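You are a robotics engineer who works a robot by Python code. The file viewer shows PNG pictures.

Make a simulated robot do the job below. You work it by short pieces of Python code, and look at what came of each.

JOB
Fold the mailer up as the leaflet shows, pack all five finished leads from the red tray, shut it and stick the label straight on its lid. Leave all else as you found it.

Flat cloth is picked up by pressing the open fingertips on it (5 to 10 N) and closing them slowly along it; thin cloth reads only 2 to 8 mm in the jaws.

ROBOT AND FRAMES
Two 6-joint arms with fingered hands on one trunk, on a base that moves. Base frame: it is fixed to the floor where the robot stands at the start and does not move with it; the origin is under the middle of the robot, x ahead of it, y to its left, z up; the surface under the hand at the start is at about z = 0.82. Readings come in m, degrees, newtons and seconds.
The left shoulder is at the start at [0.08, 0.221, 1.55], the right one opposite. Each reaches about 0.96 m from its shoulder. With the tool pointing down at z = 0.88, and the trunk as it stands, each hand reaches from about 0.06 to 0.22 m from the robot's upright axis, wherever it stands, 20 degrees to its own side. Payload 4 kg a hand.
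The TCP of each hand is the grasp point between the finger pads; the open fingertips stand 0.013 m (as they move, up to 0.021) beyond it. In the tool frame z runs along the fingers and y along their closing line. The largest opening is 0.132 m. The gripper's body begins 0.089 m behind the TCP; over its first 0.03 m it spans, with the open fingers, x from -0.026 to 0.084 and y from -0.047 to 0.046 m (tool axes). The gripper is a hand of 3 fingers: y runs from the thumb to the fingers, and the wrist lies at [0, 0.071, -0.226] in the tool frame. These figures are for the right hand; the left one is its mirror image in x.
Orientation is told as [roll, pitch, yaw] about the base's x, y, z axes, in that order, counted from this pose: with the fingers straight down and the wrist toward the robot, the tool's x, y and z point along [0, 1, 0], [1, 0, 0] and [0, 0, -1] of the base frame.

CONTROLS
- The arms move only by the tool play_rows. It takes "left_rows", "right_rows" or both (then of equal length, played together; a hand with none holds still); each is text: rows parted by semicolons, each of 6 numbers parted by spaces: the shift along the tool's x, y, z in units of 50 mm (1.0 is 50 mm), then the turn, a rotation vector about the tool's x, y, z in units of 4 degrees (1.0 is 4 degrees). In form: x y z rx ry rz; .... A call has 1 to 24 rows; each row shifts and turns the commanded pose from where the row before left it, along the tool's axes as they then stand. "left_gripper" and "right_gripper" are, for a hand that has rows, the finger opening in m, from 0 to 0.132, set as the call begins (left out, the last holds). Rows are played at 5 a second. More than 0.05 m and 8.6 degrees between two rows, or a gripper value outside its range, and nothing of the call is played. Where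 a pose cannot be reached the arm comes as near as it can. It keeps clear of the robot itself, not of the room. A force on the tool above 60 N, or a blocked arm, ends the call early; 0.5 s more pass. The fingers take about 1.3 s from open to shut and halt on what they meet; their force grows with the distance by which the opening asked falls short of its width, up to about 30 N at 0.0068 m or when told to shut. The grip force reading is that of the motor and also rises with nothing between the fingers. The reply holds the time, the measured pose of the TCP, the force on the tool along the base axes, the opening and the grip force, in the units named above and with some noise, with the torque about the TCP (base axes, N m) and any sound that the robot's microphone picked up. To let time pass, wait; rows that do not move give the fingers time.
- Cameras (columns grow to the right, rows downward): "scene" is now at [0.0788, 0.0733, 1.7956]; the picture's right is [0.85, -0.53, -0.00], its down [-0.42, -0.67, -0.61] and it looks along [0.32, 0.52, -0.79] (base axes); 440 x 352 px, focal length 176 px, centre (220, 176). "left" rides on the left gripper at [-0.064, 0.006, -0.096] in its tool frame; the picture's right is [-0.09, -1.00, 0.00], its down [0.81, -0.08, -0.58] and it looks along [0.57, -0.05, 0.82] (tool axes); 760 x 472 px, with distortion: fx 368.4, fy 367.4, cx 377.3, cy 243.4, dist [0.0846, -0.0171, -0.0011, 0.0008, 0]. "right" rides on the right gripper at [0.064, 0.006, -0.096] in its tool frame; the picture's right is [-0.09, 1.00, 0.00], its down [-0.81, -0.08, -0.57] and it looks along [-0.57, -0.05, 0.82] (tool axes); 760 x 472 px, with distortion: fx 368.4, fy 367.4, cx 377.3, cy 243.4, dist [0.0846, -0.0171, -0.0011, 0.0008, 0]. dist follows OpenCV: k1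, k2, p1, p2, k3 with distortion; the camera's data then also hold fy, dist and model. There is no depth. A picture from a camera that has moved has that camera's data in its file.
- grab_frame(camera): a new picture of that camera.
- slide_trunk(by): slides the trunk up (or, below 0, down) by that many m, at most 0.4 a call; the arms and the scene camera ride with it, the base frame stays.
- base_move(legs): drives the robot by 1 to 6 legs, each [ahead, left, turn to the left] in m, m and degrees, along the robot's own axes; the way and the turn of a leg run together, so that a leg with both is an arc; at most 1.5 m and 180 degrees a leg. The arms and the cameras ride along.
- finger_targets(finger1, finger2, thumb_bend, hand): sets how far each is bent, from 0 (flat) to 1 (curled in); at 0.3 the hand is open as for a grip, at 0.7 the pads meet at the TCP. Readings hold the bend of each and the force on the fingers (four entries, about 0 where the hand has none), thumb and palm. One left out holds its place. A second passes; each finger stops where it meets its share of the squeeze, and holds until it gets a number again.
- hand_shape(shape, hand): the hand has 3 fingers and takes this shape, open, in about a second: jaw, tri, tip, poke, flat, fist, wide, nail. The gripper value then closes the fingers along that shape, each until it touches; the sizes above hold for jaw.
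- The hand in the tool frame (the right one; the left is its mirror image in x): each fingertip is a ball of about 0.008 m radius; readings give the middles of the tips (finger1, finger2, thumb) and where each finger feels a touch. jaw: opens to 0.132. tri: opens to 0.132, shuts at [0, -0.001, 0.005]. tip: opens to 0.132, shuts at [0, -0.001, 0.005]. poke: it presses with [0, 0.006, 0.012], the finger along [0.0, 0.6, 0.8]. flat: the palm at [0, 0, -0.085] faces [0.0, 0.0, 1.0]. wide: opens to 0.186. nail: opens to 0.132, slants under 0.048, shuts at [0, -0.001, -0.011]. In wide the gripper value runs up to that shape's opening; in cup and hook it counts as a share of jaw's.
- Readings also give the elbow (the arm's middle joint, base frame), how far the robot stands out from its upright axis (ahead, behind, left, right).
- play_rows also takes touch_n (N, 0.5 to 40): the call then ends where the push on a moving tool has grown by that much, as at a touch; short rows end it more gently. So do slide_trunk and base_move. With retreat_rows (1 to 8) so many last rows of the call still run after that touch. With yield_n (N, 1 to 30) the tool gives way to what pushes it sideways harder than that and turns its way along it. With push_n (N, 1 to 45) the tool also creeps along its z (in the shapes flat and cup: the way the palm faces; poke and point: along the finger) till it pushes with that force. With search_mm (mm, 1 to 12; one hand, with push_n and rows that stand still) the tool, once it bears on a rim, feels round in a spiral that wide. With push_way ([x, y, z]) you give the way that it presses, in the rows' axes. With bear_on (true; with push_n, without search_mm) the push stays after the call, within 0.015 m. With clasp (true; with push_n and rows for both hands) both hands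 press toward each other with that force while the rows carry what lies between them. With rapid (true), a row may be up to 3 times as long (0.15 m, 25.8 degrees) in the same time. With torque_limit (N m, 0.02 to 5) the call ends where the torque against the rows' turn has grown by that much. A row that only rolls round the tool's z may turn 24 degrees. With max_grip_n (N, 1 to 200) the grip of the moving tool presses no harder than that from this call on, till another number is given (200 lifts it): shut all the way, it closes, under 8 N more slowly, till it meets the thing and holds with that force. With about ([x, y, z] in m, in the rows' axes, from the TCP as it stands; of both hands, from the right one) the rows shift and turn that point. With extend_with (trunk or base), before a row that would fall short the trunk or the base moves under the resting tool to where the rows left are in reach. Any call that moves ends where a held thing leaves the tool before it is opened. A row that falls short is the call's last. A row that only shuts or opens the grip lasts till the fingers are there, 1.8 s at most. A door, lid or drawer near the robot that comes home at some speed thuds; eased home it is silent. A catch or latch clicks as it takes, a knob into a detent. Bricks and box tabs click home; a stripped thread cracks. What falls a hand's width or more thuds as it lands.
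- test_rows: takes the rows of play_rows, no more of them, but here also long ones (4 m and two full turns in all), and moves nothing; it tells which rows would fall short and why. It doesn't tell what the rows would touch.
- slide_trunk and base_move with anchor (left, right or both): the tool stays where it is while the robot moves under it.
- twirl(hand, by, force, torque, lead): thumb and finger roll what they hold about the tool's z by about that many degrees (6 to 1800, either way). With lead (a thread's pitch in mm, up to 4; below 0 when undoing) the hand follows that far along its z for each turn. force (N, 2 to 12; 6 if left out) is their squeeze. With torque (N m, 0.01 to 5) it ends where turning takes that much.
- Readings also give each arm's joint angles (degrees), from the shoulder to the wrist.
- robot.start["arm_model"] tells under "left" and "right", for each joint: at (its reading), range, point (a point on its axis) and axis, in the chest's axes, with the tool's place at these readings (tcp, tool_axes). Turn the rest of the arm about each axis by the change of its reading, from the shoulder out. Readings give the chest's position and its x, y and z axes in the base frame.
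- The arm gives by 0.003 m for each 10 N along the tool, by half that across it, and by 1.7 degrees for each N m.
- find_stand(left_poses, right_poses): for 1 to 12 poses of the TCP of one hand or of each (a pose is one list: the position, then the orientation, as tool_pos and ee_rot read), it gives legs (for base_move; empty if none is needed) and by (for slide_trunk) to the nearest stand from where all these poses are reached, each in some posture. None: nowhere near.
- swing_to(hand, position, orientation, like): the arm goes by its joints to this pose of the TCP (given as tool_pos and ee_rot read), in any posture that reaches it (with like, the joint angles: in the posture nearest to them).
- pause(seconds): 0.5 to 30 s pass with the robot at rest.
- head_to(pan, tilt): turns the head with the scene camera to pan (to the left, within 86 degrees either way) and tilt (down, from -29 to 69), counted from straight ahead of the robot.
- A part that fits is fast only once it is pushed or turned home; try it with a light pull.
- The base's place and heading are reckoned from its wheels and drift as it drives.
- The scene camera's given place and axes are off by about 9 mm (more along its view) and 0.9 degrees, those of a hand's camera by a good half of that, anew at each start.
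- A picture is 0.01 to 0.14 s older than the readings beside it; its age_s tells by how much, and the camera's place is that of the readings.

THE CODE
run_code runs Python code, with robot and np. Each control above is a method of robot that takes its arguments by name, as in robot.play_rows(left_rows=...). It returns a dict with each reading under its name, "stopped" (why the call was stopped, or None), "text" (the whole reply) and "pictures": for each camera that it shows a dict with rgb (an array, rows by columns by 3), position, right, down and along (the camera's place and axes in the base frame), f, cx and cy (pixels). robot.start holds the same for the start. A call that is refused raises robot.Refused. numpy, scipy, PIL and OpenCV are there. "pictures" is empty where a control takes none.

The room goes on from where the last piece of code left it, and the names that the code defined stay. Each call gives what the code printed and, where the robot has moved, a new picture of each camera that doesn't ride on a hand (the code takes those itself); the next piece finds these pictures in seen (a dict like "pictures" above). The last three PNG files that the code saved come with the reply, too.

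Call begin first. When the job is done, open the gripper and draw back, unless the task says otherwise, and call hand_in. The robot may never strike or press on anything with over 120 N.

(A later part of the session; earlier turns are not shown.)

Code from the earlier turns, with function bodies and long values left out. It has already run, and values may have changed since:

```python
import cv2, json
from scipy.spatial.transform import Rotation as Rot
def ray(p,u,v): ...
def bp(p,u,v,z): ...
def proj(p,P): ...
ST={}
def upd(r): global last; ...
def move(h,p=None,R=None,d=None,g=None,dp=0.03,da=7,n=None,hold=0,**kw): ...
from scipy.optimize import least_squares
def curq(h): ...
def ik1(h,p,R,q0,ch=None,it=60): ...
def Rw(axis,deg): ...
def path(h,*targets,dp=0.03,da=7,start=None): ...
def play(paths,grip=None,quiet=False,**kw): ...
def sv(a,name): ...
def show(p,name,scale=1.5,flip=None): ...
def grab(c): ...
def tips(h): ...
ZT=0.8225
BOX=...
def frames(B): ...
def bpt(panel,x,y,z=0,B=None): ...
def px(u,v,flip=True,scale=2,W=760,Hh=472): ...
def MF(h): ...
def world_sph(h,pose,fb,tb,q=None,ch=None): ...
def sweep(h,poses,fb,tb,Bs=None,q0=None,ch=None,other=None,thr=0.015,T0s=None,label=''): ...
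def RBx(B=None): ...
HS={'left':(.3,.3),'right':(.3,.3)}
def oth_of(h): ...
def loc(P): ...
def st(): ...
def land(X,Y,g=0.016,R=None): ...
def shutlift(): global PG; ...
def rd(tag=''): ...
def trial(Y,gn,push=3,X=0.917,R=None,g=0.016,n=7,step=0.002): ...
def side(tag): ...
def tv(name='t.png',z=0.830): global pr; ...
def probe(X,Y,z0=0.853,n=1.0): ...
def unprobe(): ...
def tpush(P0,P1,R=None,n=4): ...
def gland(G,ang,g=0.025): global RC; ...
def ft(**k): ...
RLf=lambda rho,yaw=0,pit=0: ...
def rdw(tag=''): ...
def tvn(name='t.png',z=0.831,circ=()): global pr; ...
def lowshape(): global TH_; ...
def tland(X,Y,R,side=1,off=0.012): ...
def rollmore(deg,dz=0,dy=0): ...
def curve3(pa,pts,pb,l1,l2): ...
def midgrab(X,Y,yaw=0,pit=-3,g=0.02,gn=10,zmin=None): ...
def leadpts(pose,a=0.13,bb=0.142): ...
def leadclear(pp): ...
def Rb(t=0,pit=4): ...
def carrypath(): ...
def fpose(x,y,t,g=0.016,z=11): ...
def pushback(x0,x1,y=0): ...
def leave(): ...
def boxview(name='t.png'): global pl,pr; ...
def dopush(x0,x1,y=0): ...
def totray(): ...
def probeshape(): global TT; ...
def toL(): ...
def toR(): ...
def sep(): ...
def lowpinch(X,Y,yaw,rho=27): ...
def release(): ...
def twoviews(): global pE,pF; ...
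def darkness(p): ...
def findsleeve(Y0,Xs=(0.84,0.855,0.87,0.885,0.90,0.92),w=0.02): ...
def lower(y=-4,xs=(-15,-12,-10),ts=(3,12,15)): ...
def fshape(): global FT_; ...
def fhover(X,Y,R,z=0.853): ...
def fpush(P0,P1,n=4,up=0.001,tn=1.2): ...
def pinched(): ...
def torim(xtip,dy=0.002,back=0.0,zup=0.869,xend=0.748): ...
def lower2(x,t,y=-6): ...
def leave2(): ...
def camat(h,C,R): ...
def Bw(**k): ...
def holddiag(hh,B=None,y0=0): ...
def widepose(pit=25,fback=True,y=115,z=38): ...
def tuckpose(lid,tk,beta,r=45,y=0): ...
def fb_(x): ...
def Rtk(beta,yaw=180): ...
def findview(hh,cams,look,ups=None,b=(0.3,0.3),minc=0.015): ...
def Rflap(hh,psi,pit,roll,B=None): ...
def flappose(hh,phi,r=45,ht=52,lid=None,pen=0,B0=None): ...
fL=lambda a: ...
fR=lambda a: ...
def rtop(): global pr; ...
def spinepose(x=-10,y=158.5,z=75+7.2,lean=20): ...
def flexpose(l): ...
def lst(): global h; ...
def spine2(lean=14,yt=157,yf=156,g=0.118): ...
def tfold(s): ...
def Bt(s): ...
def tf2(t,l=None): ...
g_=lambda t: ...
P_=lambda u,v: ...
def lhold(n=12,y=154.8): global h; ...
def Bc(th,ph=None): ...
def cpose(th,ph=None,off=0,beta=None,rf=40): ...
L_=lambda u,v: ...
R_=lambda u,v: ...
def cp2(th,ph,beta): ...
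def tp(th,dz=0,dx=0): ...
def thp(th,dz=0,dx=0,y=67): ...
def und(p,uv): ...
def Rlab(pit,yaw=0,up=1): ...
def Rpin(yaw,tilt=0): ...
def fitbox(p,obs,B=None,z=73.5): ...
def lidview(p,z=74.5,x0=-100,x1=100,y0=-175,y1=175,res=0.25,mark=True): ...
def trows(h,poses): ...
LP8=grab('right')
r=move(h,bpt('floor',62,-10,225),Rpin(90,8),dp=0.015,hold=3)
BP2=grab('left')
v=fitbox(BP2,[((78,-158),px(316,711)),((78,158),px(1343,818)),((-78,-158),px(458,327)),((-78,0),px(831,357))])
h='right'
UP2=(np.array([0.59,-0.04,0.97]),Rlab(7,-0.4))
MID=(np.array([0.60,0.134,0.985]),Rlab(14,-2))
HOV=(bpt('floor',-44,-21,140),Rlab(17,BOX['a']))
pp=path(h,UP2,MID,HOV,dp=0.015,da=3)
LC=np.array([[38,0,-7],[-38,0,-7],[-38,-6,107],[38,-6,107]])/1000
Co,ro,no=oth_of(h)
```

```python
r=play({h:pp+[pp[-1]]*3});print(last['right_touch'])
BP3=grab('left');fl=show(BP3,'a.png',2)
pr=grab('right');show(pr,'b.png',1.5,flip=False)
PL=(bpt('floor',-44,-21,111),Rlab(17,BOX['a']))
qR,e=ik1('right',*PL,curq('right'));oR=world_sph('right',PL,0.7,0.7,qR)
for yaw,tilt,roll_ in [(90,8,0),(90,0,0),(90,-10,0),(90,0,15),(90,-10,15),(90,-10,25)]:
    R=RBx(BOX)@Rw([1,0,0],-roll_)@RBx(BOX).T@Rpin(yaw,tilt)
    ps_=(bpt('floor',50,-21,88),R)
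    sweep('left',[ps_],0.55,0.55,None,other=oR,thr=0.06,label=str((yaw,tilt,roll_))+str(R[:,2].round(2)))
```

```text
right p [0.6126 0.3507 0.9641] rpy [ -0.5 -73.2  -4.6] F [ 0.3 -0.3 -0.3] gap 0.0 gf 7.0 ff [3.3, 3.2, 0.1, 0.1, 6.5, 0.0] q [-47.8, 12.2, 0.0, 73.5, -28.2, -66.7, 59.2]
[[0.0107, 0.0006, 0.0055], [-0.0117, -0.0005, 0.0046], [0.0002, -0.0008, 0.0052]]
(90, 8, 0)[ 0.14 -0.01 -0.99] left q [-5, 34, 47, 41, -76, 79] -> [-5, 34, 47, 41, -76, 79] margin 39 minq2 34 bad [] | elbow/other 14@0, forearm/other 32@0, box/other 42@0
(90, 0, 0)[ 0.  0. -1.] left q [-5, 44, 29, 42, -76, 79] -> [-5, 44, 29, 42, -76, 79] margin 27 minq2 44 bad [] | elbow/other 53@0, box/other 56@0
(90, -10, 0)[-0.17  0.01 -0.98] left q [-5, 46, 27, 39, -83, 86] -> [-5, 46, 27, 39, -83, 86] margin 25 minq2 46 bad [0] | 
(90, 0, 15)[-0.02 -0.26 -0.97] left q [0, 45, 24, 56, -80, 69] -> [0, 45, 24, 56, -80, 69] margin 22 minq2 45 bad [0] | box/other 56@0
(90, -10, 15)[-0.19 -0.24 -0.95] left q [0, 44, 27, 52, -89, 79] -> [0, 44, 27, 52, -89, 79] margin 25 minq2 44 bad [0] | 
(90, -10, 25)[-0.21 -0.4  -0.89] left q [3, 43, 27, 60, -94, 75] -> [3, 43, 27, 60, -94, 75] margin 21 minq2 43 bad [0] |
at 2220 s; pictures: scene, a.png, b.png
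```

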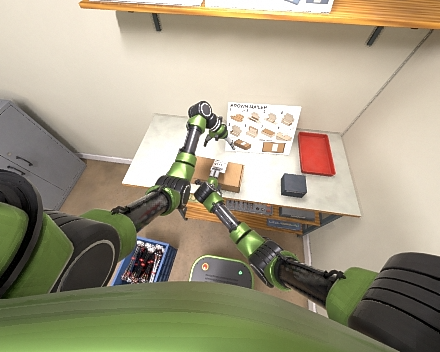

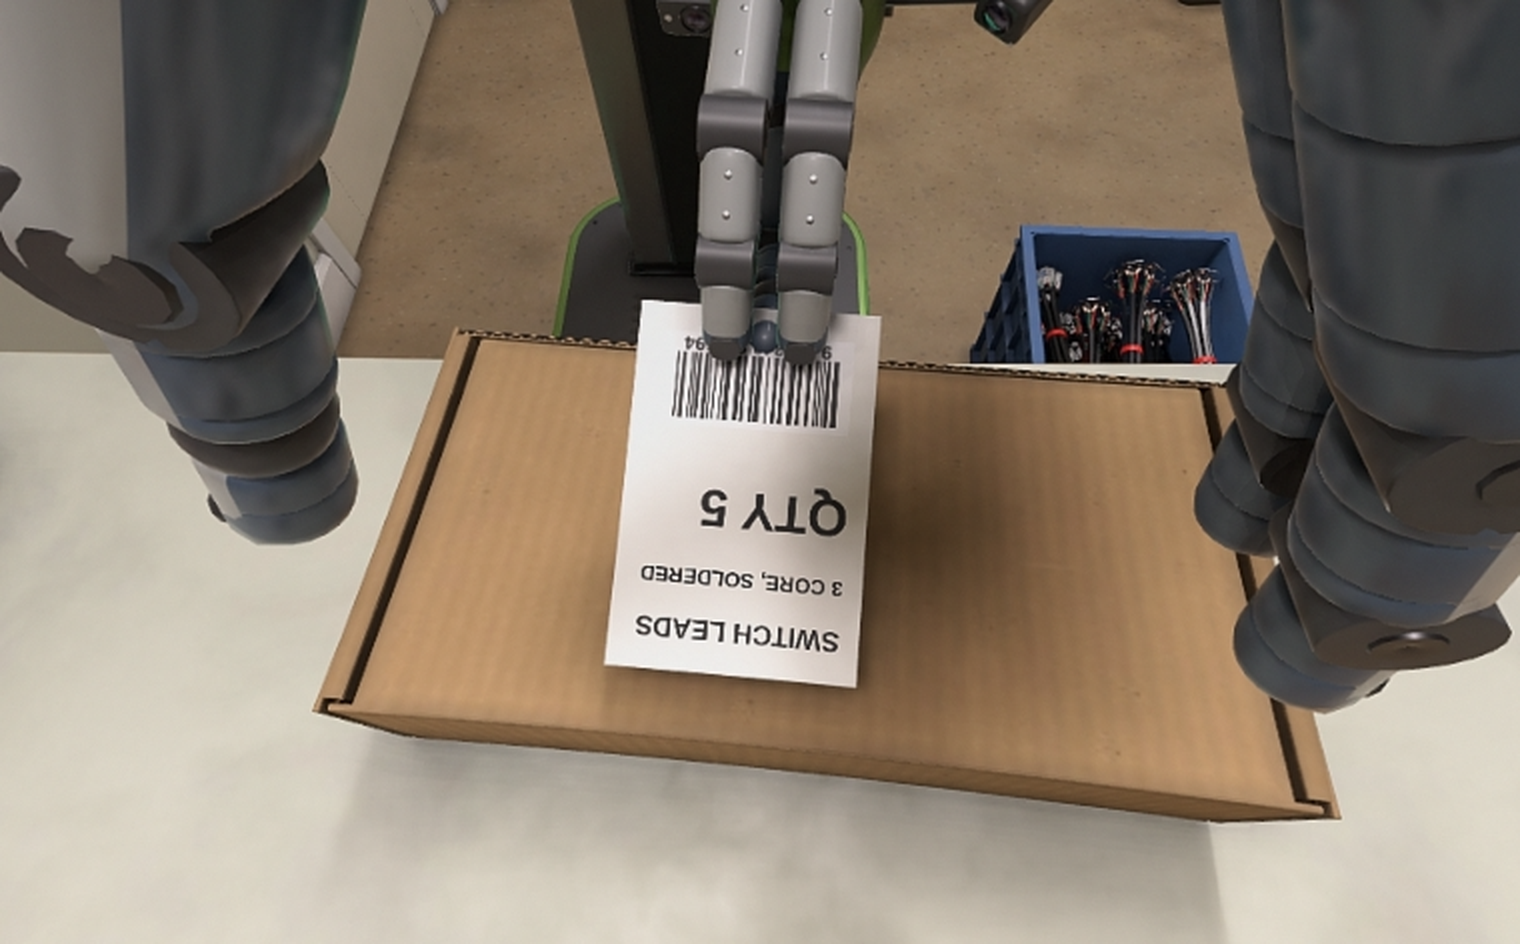

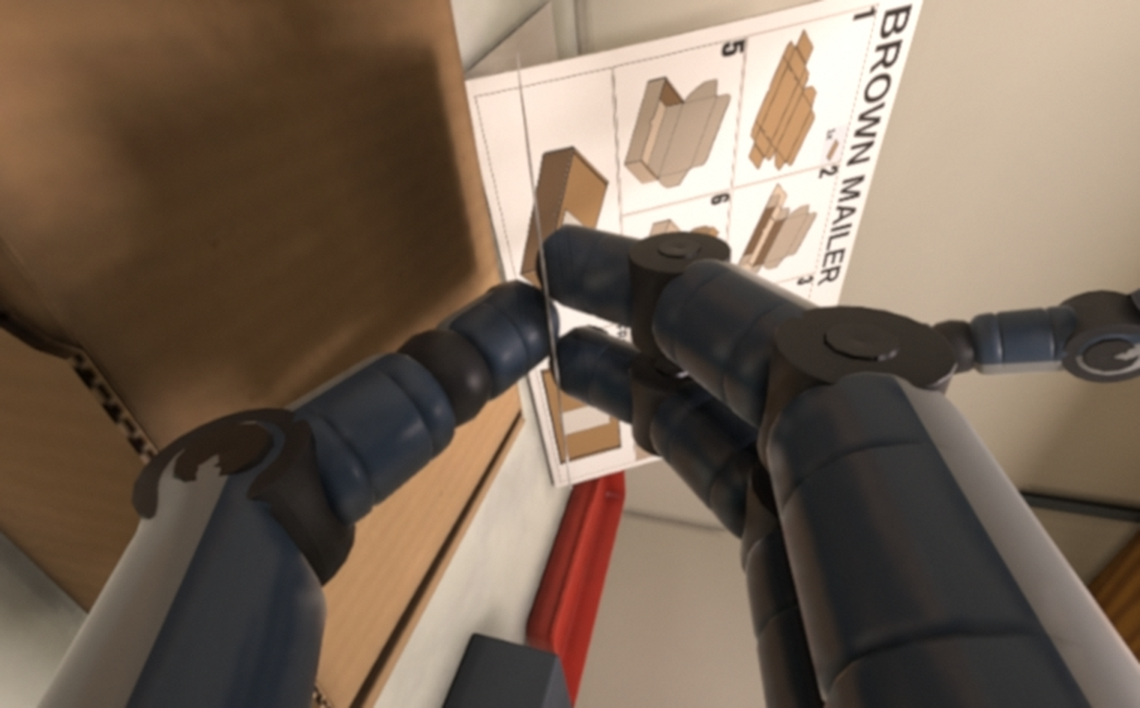

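```python
from scipy.ndimage import map_coordinates
def quadrefine(p,c,sign=1,w=4):
    # refine 4 corners (orig px) through edge fits in undistorted coordinates
    g=p['rgb'].astype(float)[...,2];g=cv2.GaussianBlur(g,(0,0),0.6);Ls=[]
    for i in range(4):
        a,b=np.array(c[i],float),np.array(c[(i+1)%4],float);t=(b-a)/np.linalg.norm(b-a);nrm=np.array([-t[1],t[0]])
        if nrm@(np.mean(c,0)-a)<0:nrm=-nrm
        P=[]
        for s in np.linspace(0.05,0.95,46):
            m=a+s*(b-a);k=np.arange(-w,w+.01,0.25);v=map_coordinates(g,[m[1]+k*nrm[1],m[0]+k*nrm[0]],order=1);dv=np.gradient(v)*sign
            j=dv.argmax()
            if dv[j]<3 or j<3 or j>len(k)-4: continue
            ww=np.clip(dv[j-3:j+4],0,None);P.append(und(p,m+nrm*(ww@k[j-3:j+4])/ww.sum()))
        P=np.array(P)
        for it in range(4):
            m=P.mean(0);nn_=np.linalg.svd(P-m)[2][1];e=np.abs((P-m)@nn_);P=P[e<max(2.0*np.median(e),0.3/p['f'])]
        Ls.append(np.r_[nn_,-nn_@m])
    out=[]
    for i in range(4):
        x=np.cross(Ls[i-1],Ls[i]);out.append(x[:2]/x[2])
    return np.array(out)
LO=np.array([[-57,-38,0],[-57,38,0],[57,38,0],[57,-38,0]])/1000
def labpose(p,c,refine=True,x0=(0,-21,110,0,20,0)):
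    U=quadrefine(p,c) if refine else np.array([und(p,x) for x in c])
    T=frames(BOX)['floor'];Cm=np.stack([p['right'],p['down'],p['along']])
    def pts(v): return LO@Rot.from_euler('xyz',v[3:],degrees=True).as_matrix().T+v[:3]/1000
    def res(v):
        W=pts(v)@T[:3,:3].T+T[:3,3];q=(W-p['position'])@Cm.T;return ((q[:,:2]/q[:,2:]-U)*p['f']).ravel()
    s=least_squares(res,np.array(x0,float));print('label c,rpy',s.x.round(2),'res',s.fun.round(2));print((pts(s.x)*1000).round(1));return s.x,pts(s.x)*1000
labpose(BP3,[px(642,300),px(881,317),px(856,687),px(605,664)]);print(loc(ST['right'][0]))
```

```text
label c,rpy [  7.67 -25.64 122.41  -0.06  21.4   -0.09] res [-0.01 -0.01 -0.01  0.01  0.02  0.02  0.   -0.02]
[[-45.4 -63.6 143.2]
 [-45.4  12.4 143.2]
 [ 60.8  12.3 101.6]
 [ 60.7 -63.7 101.7]]
[-40.6 -22.2 140.8]
at 2220 s; pictures: none, as the robot has not moved
```

```python
h='right'
r=move(h,d=RBx(BOX)@[-0.0038,0.0046,-0.019],dp=0.003,hold=4,touch_n=3);st()
BP4=grab('left');fl=show(BP4,'a.png',2)
def labguess(p,v):
    T=frames(BOX)['floor'];P=LO@Rot.from_euler('xyz',v[3:],degrees=True).as_matrix().T+np.array(v[:3])/1000
    return list(proj(p,P@T[:3,:3].T+T[:3,3]))
LV4=labpose(BP4,labguess(BP4,[3.9,-21,103.4,0,21.4,0]))
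pr=grab('right');show(pr,'b.png',1.5,flip=False)
```

```text
right p [0.6107 0.3574 0.9436] rpy [ -0.5 -73.1  -4.6] F [ 0.9  0.  -0.3] gap 0.0 gf 7.0 ff [3.2, 3.3, 0.0, 0.1, 6.4, 0.0] q [-48.5, 13.5, 0.0, 68.4, -29.3, -63.7, 62.0]
tcp [-43.  -15.7 120.3] f [-37.2  -3.8 124.7] [-36.4 -27.7 124.2] t [-41.9 -15.5 111.5] F [ 0.9  0.  -0.3] ff [3.2, 3.3, 0.0, 0.1, 6.4, 0.0] gap 0.0 M [0.02, 0.02, -0.01] []
label c,rpy [  4.66 -19.47 102.57  -0.26  21.14  -0.08] res [-0.   -0.01 -0.01  0.01  0.01  0.02  0.01 -0.01]
[[-48.5 -57.4 123.3]
 [-48.5  18.6 123. ]
 [ 57.8  18.5  81.8]
 [ 57.8 -57.5  82.2]]
at 2222 s; pictures: scene, a.png, b.png
```

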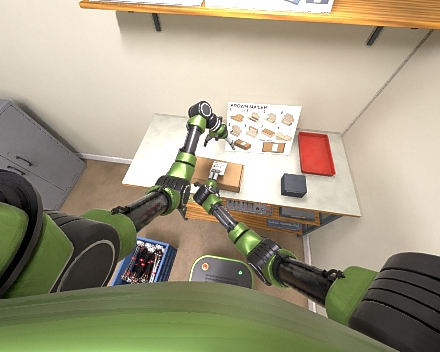

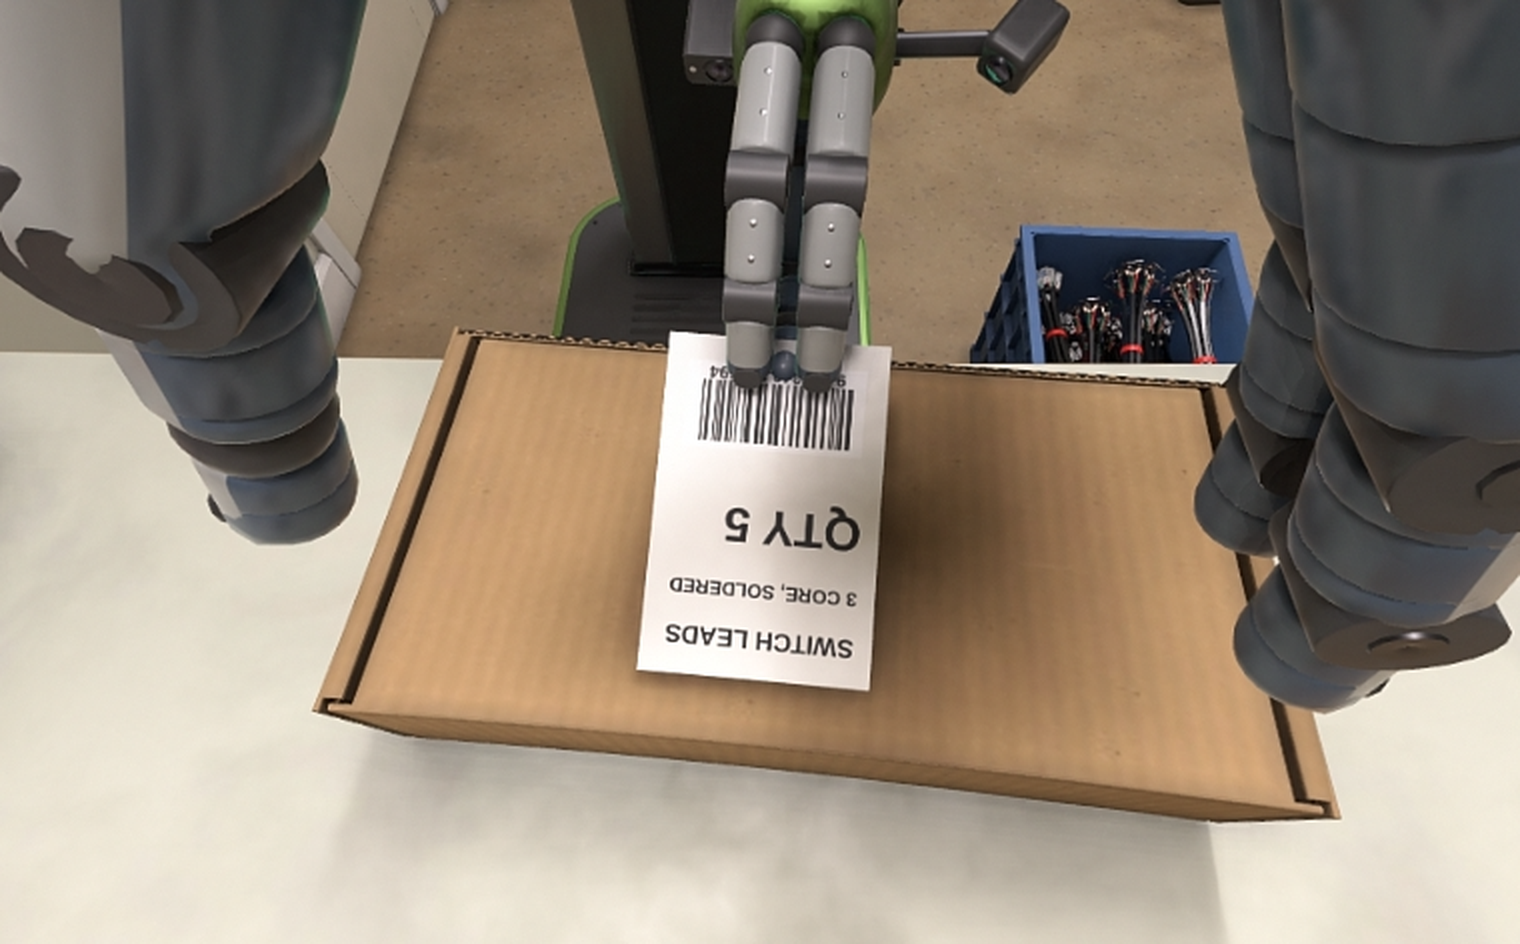

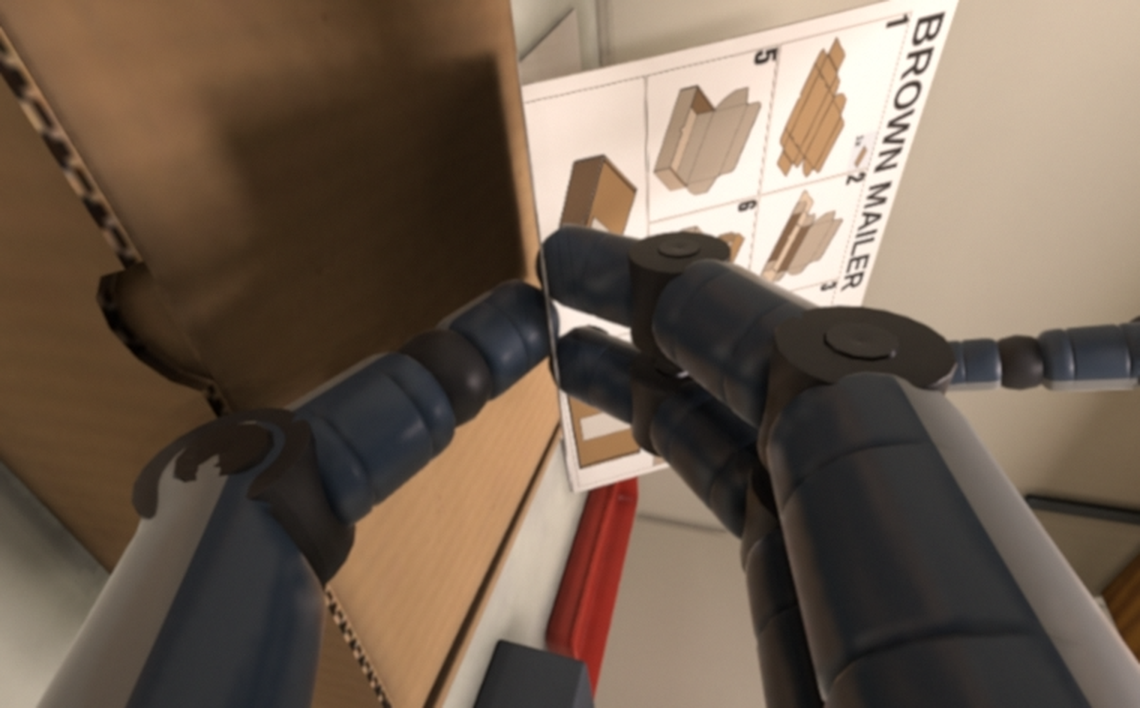

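```python
h='left'
ft(finger1=0.15,finger2=0.15,thumb_bend=0.33);print(tips(h));HS['left']=(0.15,0.33)
TL=np.array(tips(h)[2])
def pinpose(x,y,z,tilt=4): 
    R=Rpin(90,tilt);return bpt('floor',x,y,z)-R@TL,R
P1=pinpose(52,-21,160);P2=pinpose(50,-21,115);P3=pinpose(50,-21,84)
sweep(h,path(h,P1,P2,P3,dp=0.01),0.15,0.33,BOX,other=oth_of(h),thr=0.04)
trows(h,[P1,P2,P3])
```

```text
[[-0.012   0.0893 -0.0027]
 [ 0.0118  0.0891 -0.0032]
 [ 0.0004 -0.0694  0.0047]]
 left q [-4, 34, 69, 40, -94, 93] -> [2, 39, 38, 41, -81, 75] margin 21 minq2 34 bad [] | t_tip/lid 3@17, f_tip/lid 9@17, f_tip/dL 12@17, f_tip/pL 14@17, f_tip/iL 14@17, f_tip/back 15@17, f_tip/sL 18@17, t_tip/back 20@17, f_tip/eBL 20@17, t_mid/lid 24@17, f_mid/lid 30@17, f_mid/dL 31@17, f_mid/pL 32@17, f_mid/iL 32@17, t_mid/back 33@17, f_mid/back 34@17, f_mid/sL 34@17, f_mid/eBL 38@17
every row is in reach
left fingertips at the last pose, as now bent (base frame): [[0.563, 0.682, 0.914], [0.539, 0.677, 0.913], [0.582, 0.524, 0.906]]
at 2224 s; pictures: scene
```

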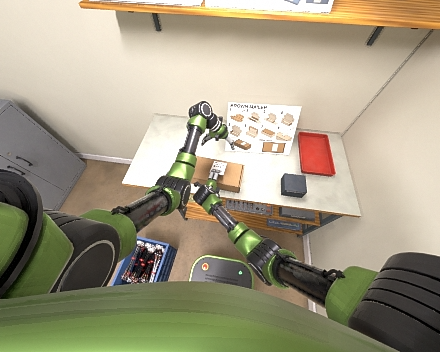

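```python
h='left'
r=play({h:path(h,P1,P2,dp=0.012)+[P2]*3});st();h='right';st()
BP5=grab('left');fl=show(BP5,'a.png',2);sv(lidview(BP5),'b.png')
pr=grab('right');show(pr,'c.png',1.5,flip=False)
```

```text
left p [0.7081 0.4129 0.9412] rpy [-3.9 -0.3 85.4] F [-0.8 -0.4  0.1] gap 0.1446 gf 0.0 ff [0.1, 0.0, 0.1, 0.1, 0.0, 0.0] q [1.2, 35.0, 0.0, 50.3, 40.0, -86.7, 80.3]
tcp [ 49.6  47.5 117.9] f [ 61.4 136.8 121.9] [ 37.6 136.6 120.8] t [ 49.6 -21.9 112.8] F [-0.8 -0.4  0.1] ff [0.1, 0.0, 0.1, 0.1, 0.0, 0.0] gap 0.1446 M [0.02, -0.01, 0.01] []
tcp [-43.1 -15.6 120.3] f [-37.3  -3.7 124.7] [-36.5 -27.5 124.3] t [-40.9 -15.5 112.4] F [ 0.3 -0.2 -0.4] ff [3.2, 3.3, 0.1, 0.0, 6.5, 0.0] gap 0.0 M [0.01, 0.04, -0.01] []
at 2227 s; pictures: scene, a.png, b.png, c.png
```

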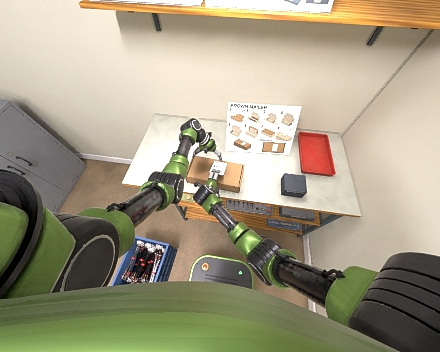

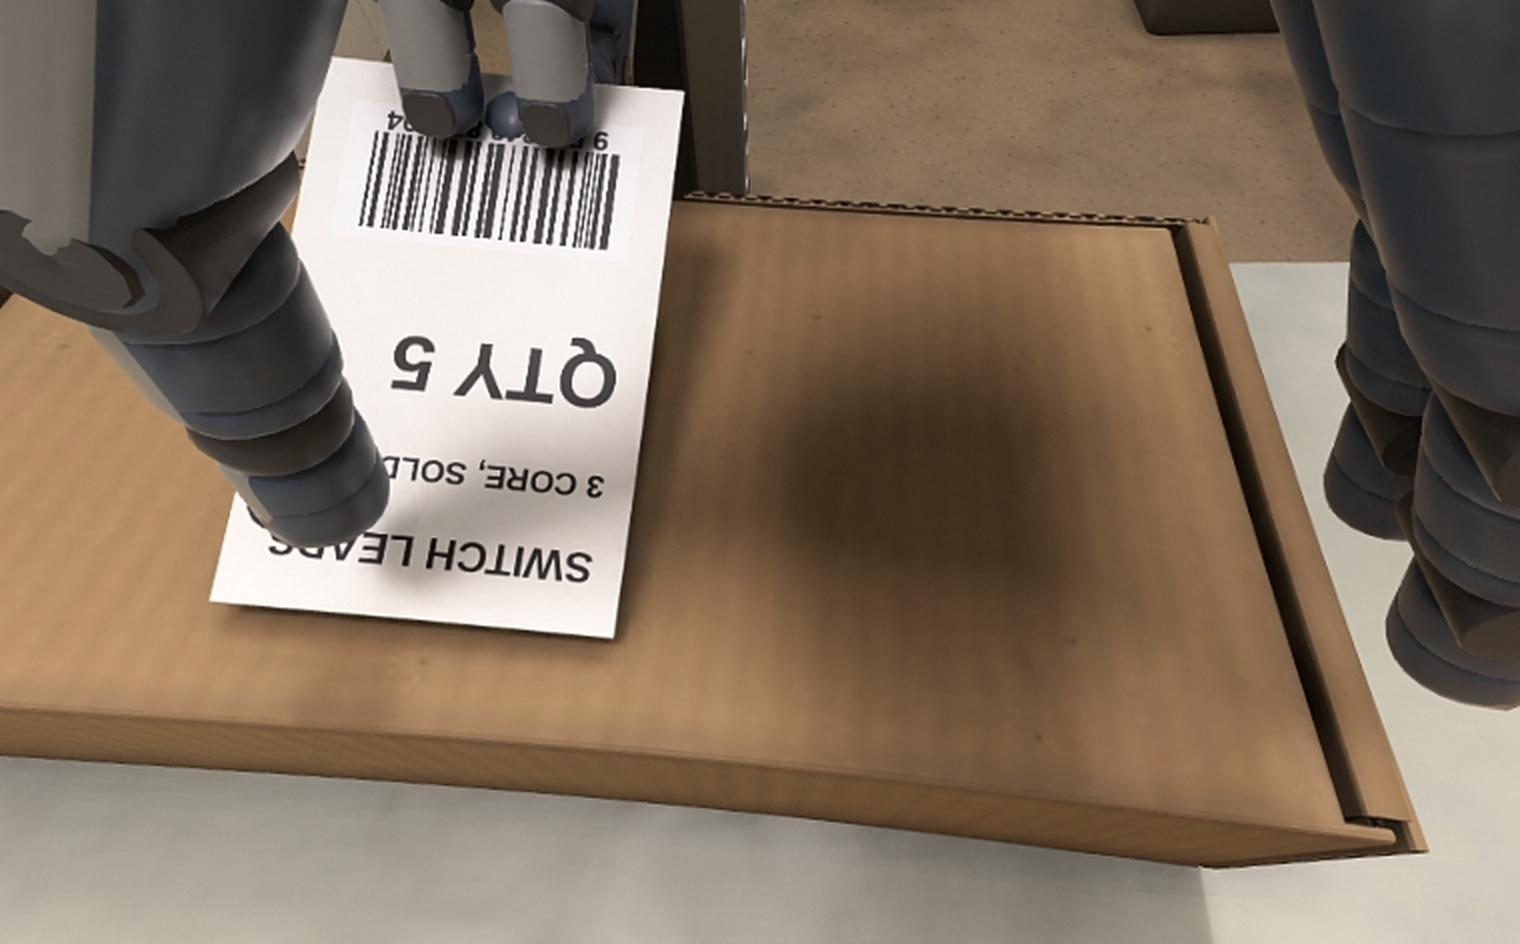

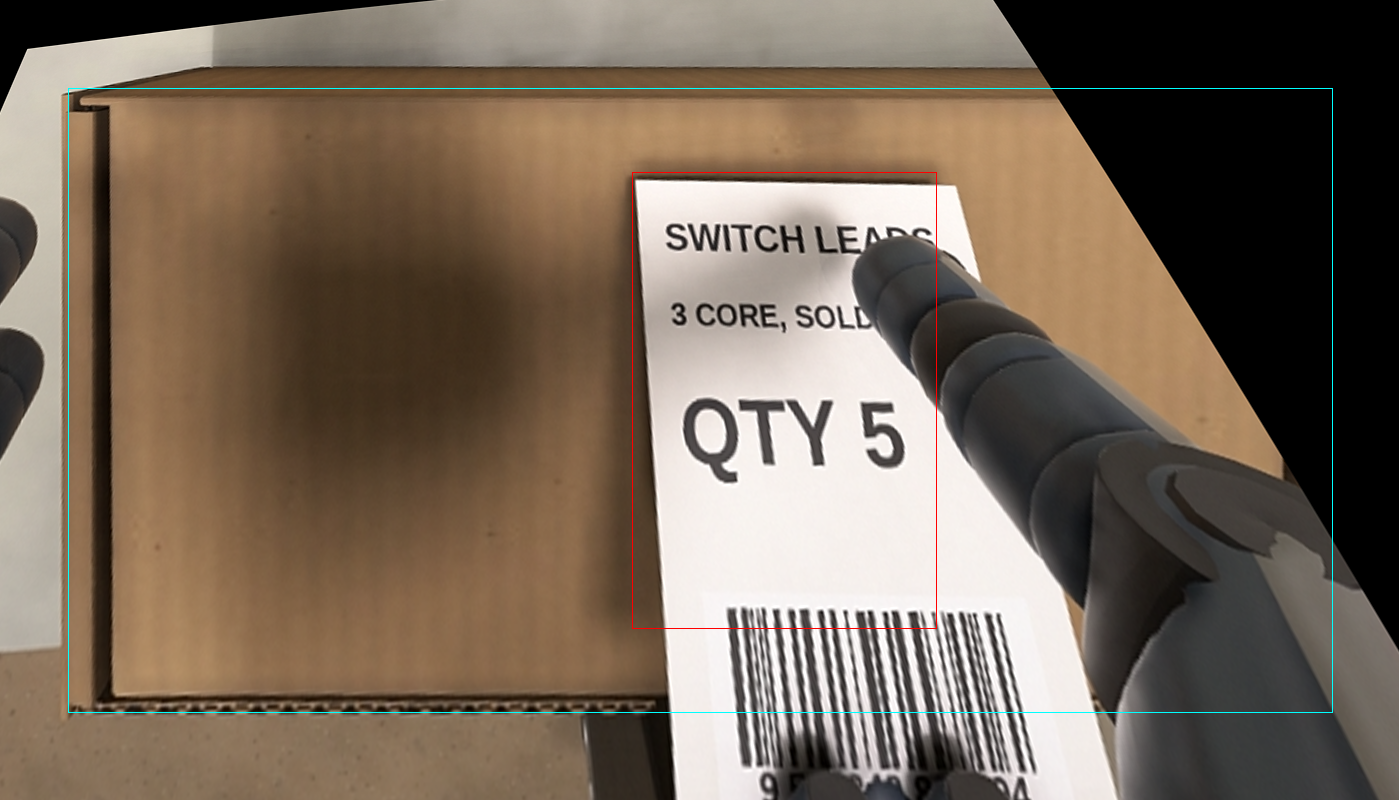

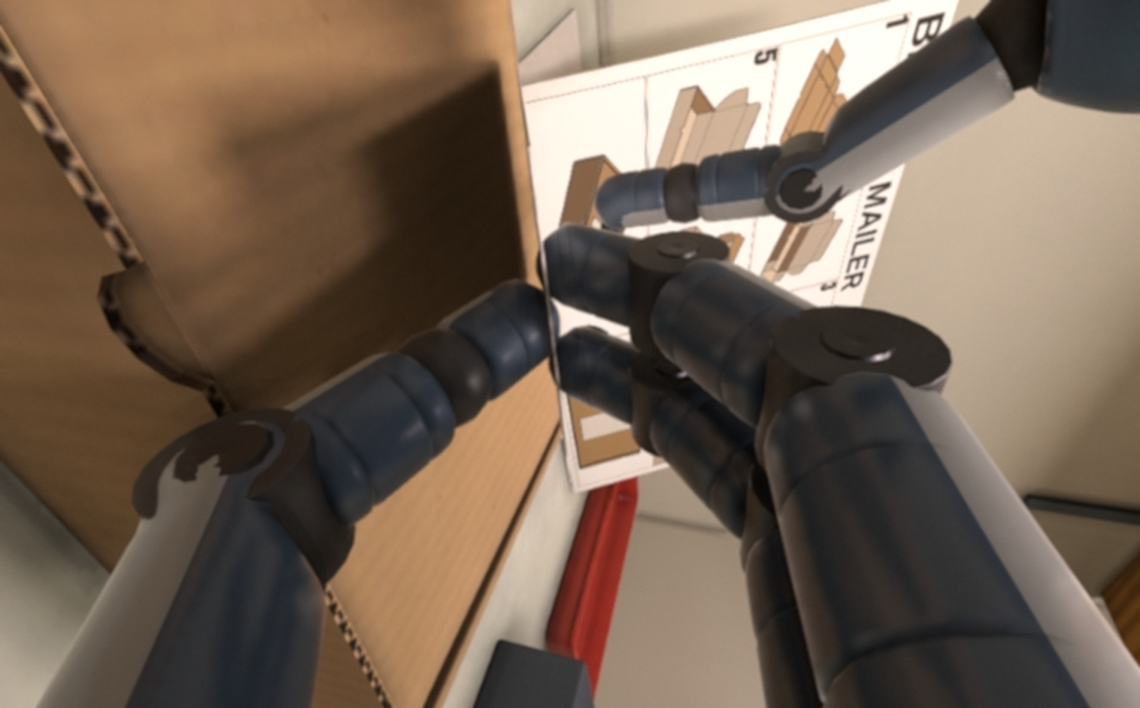

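```python
LV5=labpose(BP5,[px(331,57),px(684,91),px(614,638),px(209,601)],refine=False)
# box edges in the same picture, on the lid plane
for nm,pts in {'back edge':[(5,702),(400,727),(800,760),(1200,812)],'front gap':[(690,200),(900,212),(1170,227)],'lid left edge':[(1170,230),(1250,500),(1344,822)]}.items():
    print(nm,[loc(bp(BP5,*px(u,v),ZT+0.0008+0.0745)).round(1)[:2].tolist() for u,v in pts])
a=lidview(BP5,x0=40,x1=90,y0=-70,y1=170,res=0.16,mark=True);sv(a,'a.png')
```

```text
label c,rpy [  3.66 -18.8  102.36   0.26  21.37  -1.01] res [ 0.69 -0.53 -0.84  0.11  0.19  0.12 -0.05  0.24]
[[-50.1 -55.9 123. ]
 [-48.7  20.1 123.3]
 [ 57.5  18.3  81.8]
 [ 56.  -57.7  81.4]]
back edge [[74.7, -88.3], [74.6, -18.5], [74.3, 54.8], [75.2, 123.9]]
front gap [[-73.2, 13.5], [-74.0, 73.6], [-73.4, 146.9]]
lid left edge [[-72.3, 146.7], [11.7, 148.0], [73.8, 147.1]]
at 2227 s; pictures: a.png
```

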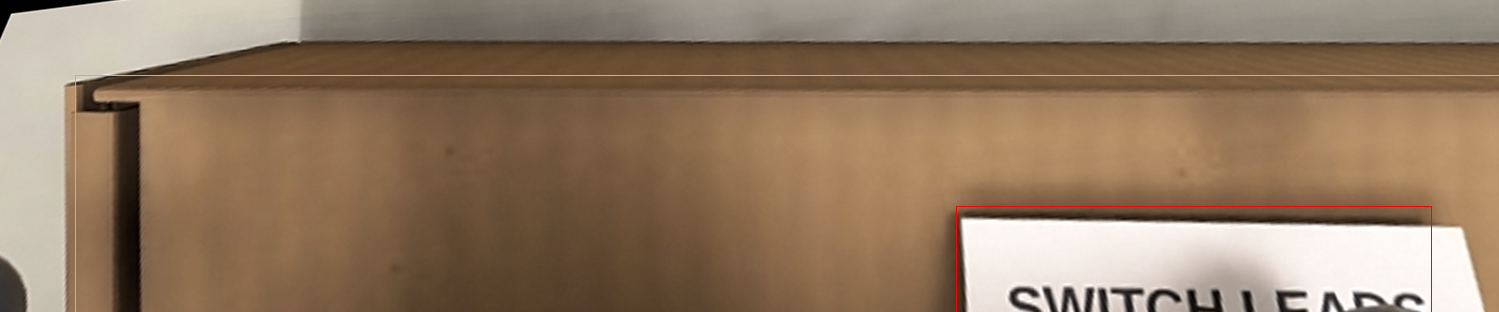

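```python
def edgepts(p,A,B_,inward,rng=(0.03,0.97),w=4,ch=2,sign=1,thr=3,n=40):
    g=cv2.GaussianBlur(p['rgb'].astype(float)[...,ch],(0,0),0.6);out=[]
    for s in np.linspace(*rng,n):
        W=A+s*(B_-A);m,m2,m3=proj(p,np.array([W,W+(B_-A)*0.01,W+inward*0.001]));t=(m2-m)/np.linalg.norm(m2-m);nr=np.array([-t[1],t[0]])
        if nr@(m3-m)<0:nr=-nr
        if not(5<m[0]<754 and 5<m[1]<466): continue
        k=np.arange(-w,w+.01,0.25);v=map_coordinates(g,[m[1]+k*nr[1],m[0]+k*nr[0]],order=1);dv=np.gradient(v)*sign;j=dv.argmax()
        if dv[j]<thr or j<3 or j>len(k)-4: continue
        ww=np.clip(dv[j-3:j+4],0,None);out.append(m+nr*(ww@k[j-3:j+4])/ww.sum())
    return out
def labfit(p,v0,rngs=None,quiet=False,flat=None):
    T=frames(BOX)['floor'];v=np.array(v0,float)
    def W(v): return (LO@Rot.from_euler('xyz',v[3:],degrees=True).as_matrix().T+v[:3]/1000)@T[:3,:3].T+T[:3,3]
    for it in range(2):
        Wc=W(v);E=[]
        for i in range(4):
            A,B_=Wc[i],Wc[(i+1)%4];inw=Wc.mean(0)-(A+B_)/2;inw/=np.linalg.norm(inw)
            for rg in (rngs or {}).get(i,[(0.03,0.97)]): E+=[(i,ray(p,*uv)[1]) for uv in edgepts(p,A,B_,inw,rg,w=5 if it==0 else 2.5,thr=5)]
        def res(v):
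            Wc=W(v)-p['position'];N=[np.cross(Wc[i],Wc[(i+1)%4]) for i in range(4)];N=[n_/np.linalg.norm(n_) for n_ in N]
            return np.array([p['f']*(N[i]@d) for i,d in E])
        s=least_squares(res,v,loss='cauchy',f_scale=0.3);v=s.x
    if not quiet: print('label',v.round(2),'n',[sum(1 for e in E if e[0]==i) for i in range(4)],'med',np.median(np.abs(s.fun)).round(2));print(np.array([loc(x) for x in W(v)]).round(1).tolist())
    return v
RG={0:[(0.03,0.15),(0.78,0.97)],3:[(0.02,0.17),(0.72,0.85)]}
v4=labfit(BP4,LV4[0],{0:[(0.03,0.2),(0.84,0.97)]});v5=labfit(BP5,LV5[0],RG)
for p_ in (BP4,BP5):
    for nm,A,B_,inw,sg in [('lidL',(-70,147),(70,147),[0,-1,0],1),('lidR',(-70,-147),(70,-147),[0,1,0],1),('back',(75.3,-140),(75.3,140),[-1,0,0],1),('front',(-73.5,20),(-73.5,140),[1,0,0],1)]:
        e=edgepts(p_,bpt('floor',*A,74.5),bpt('floor',*B_,74.5),RBx(BOX)@inw,w=3,ch=0,sign=sg,thr=1)
        if len(e)<8: continue
        P=np.array([loc(bp(p_,*uv,ZT+0.0753))[:2] for uv in e]);k=0 if nm[:3]=='lid' else 1
        f=least_squares(lambda c:c[0]*P[:,k]+c[1]-P[:,1-k],[0,A[1-k]],loss='cauchy',f_scale=0.2).x;print(nm,len(e),'yaw',round(np.degrees(f[0])*(1 if k==0 else -1),2),'off',f[1].round(1))
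```

```text
label [  4.74 -19.46 102.57  -0.18  21.64  -0.08] n [72, 40, 40, 40] med 0.14
[[-48.2, -57.4, 123.7], [-48.2, 18.6, 123.5], [57.7, 18.5, 81.4], [57.7, -57.5, 81.7]]
label [  3.77 -19.12 102.27  -0.27  21.95  -1.  ] n [80, 40, 40, 80] med 0.11
[[-49.7, -56.2, 123.7], [-48.5, 19.8, 123.4], [57.2, 17.9, 80.8], [56.0, -58.0, 81.1]]
lidL 21 yaw 0.29 off 145.7
lidR 40 yaw -0.63 off -147.8
back 33 yaw -0.09 off 76.3
front 39 yaw -0.04 off -72.5
lidL 40 yaw 0.32 off 146.8
back 32 yaw -0.12 off 75.6
front 38 yaw 0.21 off -72.3
at 2227 s; pictures: none, as the robot has not moved
```

```python
h='right'
Pc=bpt('floor',56.6,-20,81);Rz=Rw([0,0,1],0.9)
p_=Pc+Rz@(ST[h][0]-Pc)+RBx(BOX)@[0.0007,-0.001,-0.0045]
r=move(h,p_,Rz@ST[h][1],dp=0.002,hold=4,touch_n=2.5);st()
BP6=grab('left');fl=show(BP6,'a.png',2)
v6=labfit(BP6,v5+[0.7,-1.8,-4.5,0,0,0.9],RG)
pr=grab('right');show(pr,'c.png',1.5,flip=False)
```

```text
right p [0.6108 0.3548 0.939 ] rpy [  0.8 -72.9  -4.9] F [ 0.6  0.4 -0.2] gap 0.0 gf 6.9 ff [3.2, 3.3, 0.0, 0.0, 6.5, 0.0] q [-48.0, 13.0, 0.0, 68.3, -28.6, -62.4, 60.9]
tcp [-42.7 -18.2 115.7] f [-37.1  -6.3 120.2] [-35.9 -30.1 119.5] t [-40.5 -18.1 107.8] F [ 0.6  0.4 -0.2] ff [3.2, 3.3, 0.0, 0.0, 6.5, 0.0] gap 0.0 M [0.0, -0.01, 0.0] []
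label [  4.62 -19.74  97.47   0.11  22.13   0.04] n [80, 40, 40, 80] med 0.11
[[-48.2, -57.8, 118.9], [-48.2, 18.2, 119.0], [57.4, 18.3, 76.1], [57.4, -57.7, 75.9]]
at 2228 s; pictures: scene, a.png, c.png
```

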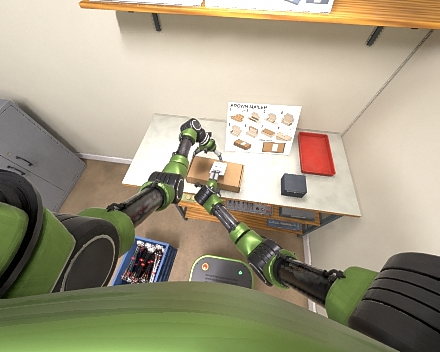

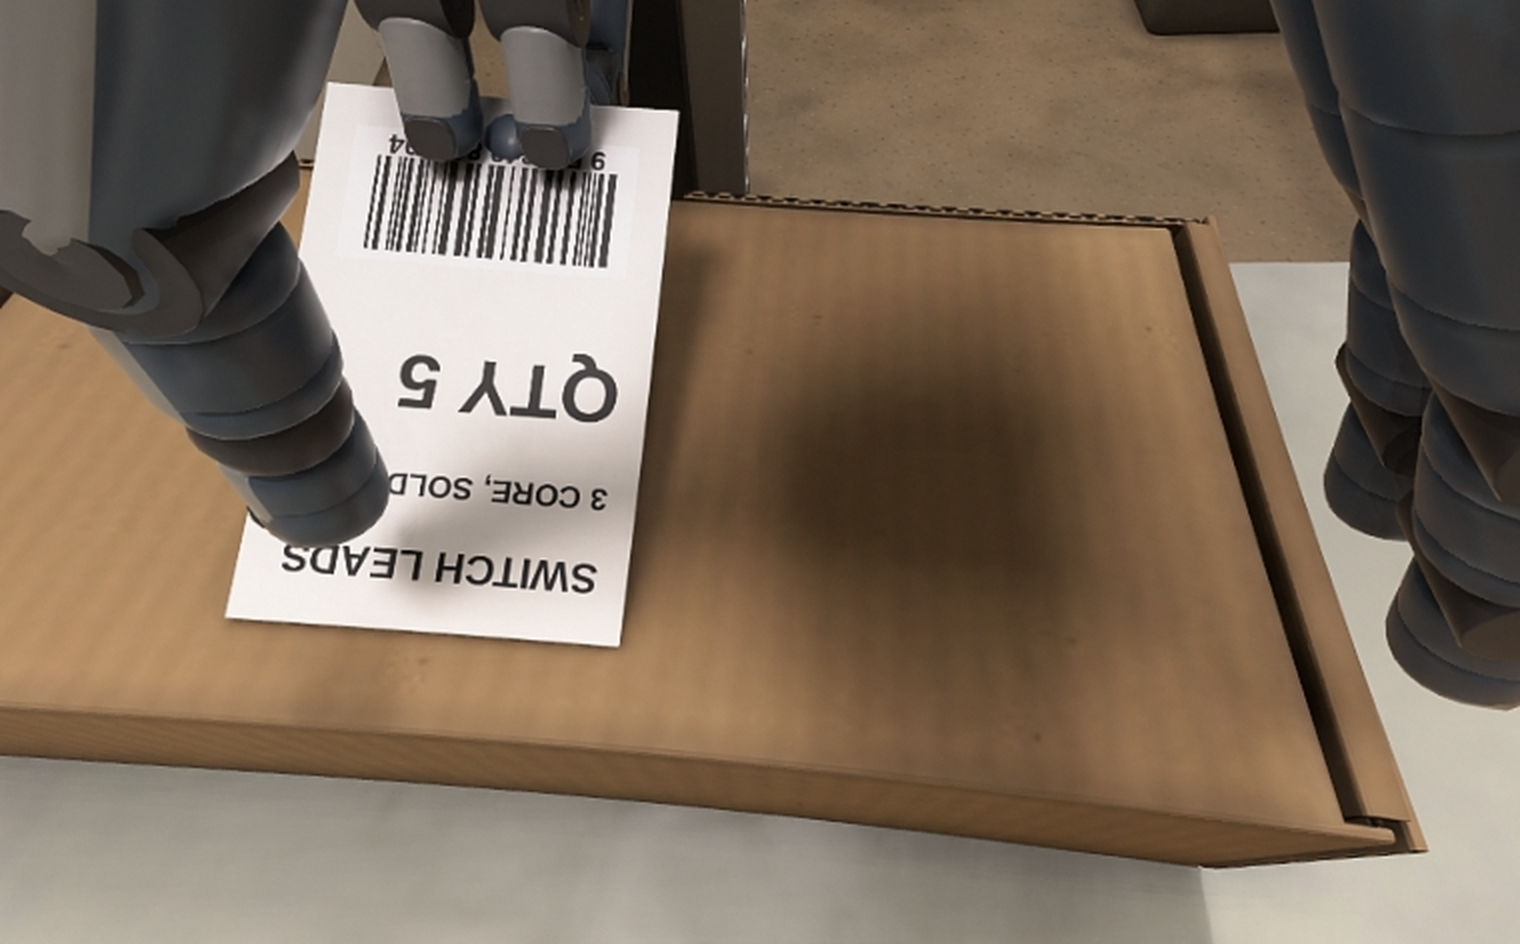

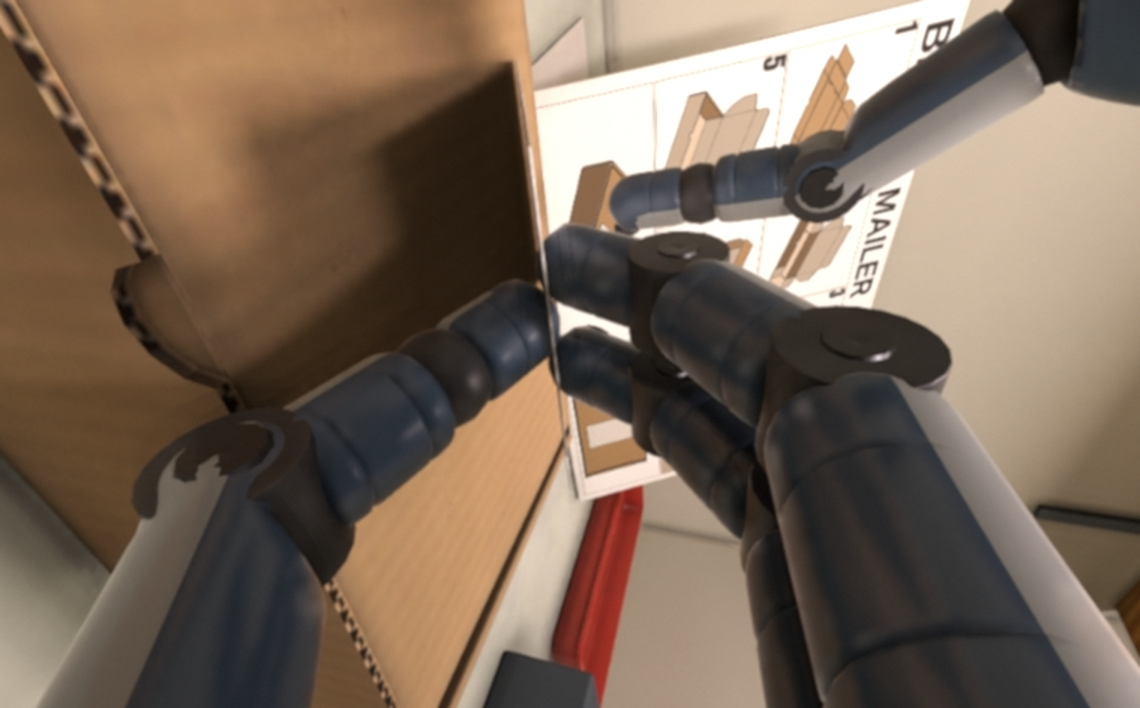

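```python
h='right'
r=move(h,d=RBx(BOX)@[0,-0.0013,0],hold=2,quiet=True)
r=move(h,d=[0,0,-0.003],dp=0.001,hold=4,touch_n=2.5);st();print(MF('right'))
BP7=grab('left');fl=show(BP7,'a.png',2)
v7=labfit(BP7,v6+[0,-1.3,-2,0,-1,0],RG)
pr=grab('right');show(pr,'c.png',1.5,flip=False)
```

```text
right p [0.6104 0.3527 0.9363] rpy [  0.7 -72.9  -4.9] F [-0.3  0.9 -0.4] gap 0.0 gf 6.6 ff [3.2, 3.3, 0.0, 0.0, 6.5, 0.0] q [-47.8, 12.9, 0.0, 68.0, -28.7, -61.9, 61.0]
tcp [-43.  -20.4 113. ] f [-37.3  -8.5 117.4] [-36.1 -32.3 116.8] t [-40.8 -20.3 105.1] F [-0.3  0.9 -0.4] ff [3.2, 3.3, 0.0, 0.0, 6.5, 0.0] gap 0.0 M [0.02, 0.0, -0.04] []
[-0.15 -0.36 -0.32]
label [  4.75 -21.92  95.25   0.09  21.24   0.13] n [80, 40, 40, 80] med 0.12
[[-48.3, -60.0, 115.9], [-48.4, 16.0, 116.0], [57.8, 16.2, 74.7], [57.9, -59.8, 74.5]]
at 2231 s; pictures: scene, a.png, c.png
```

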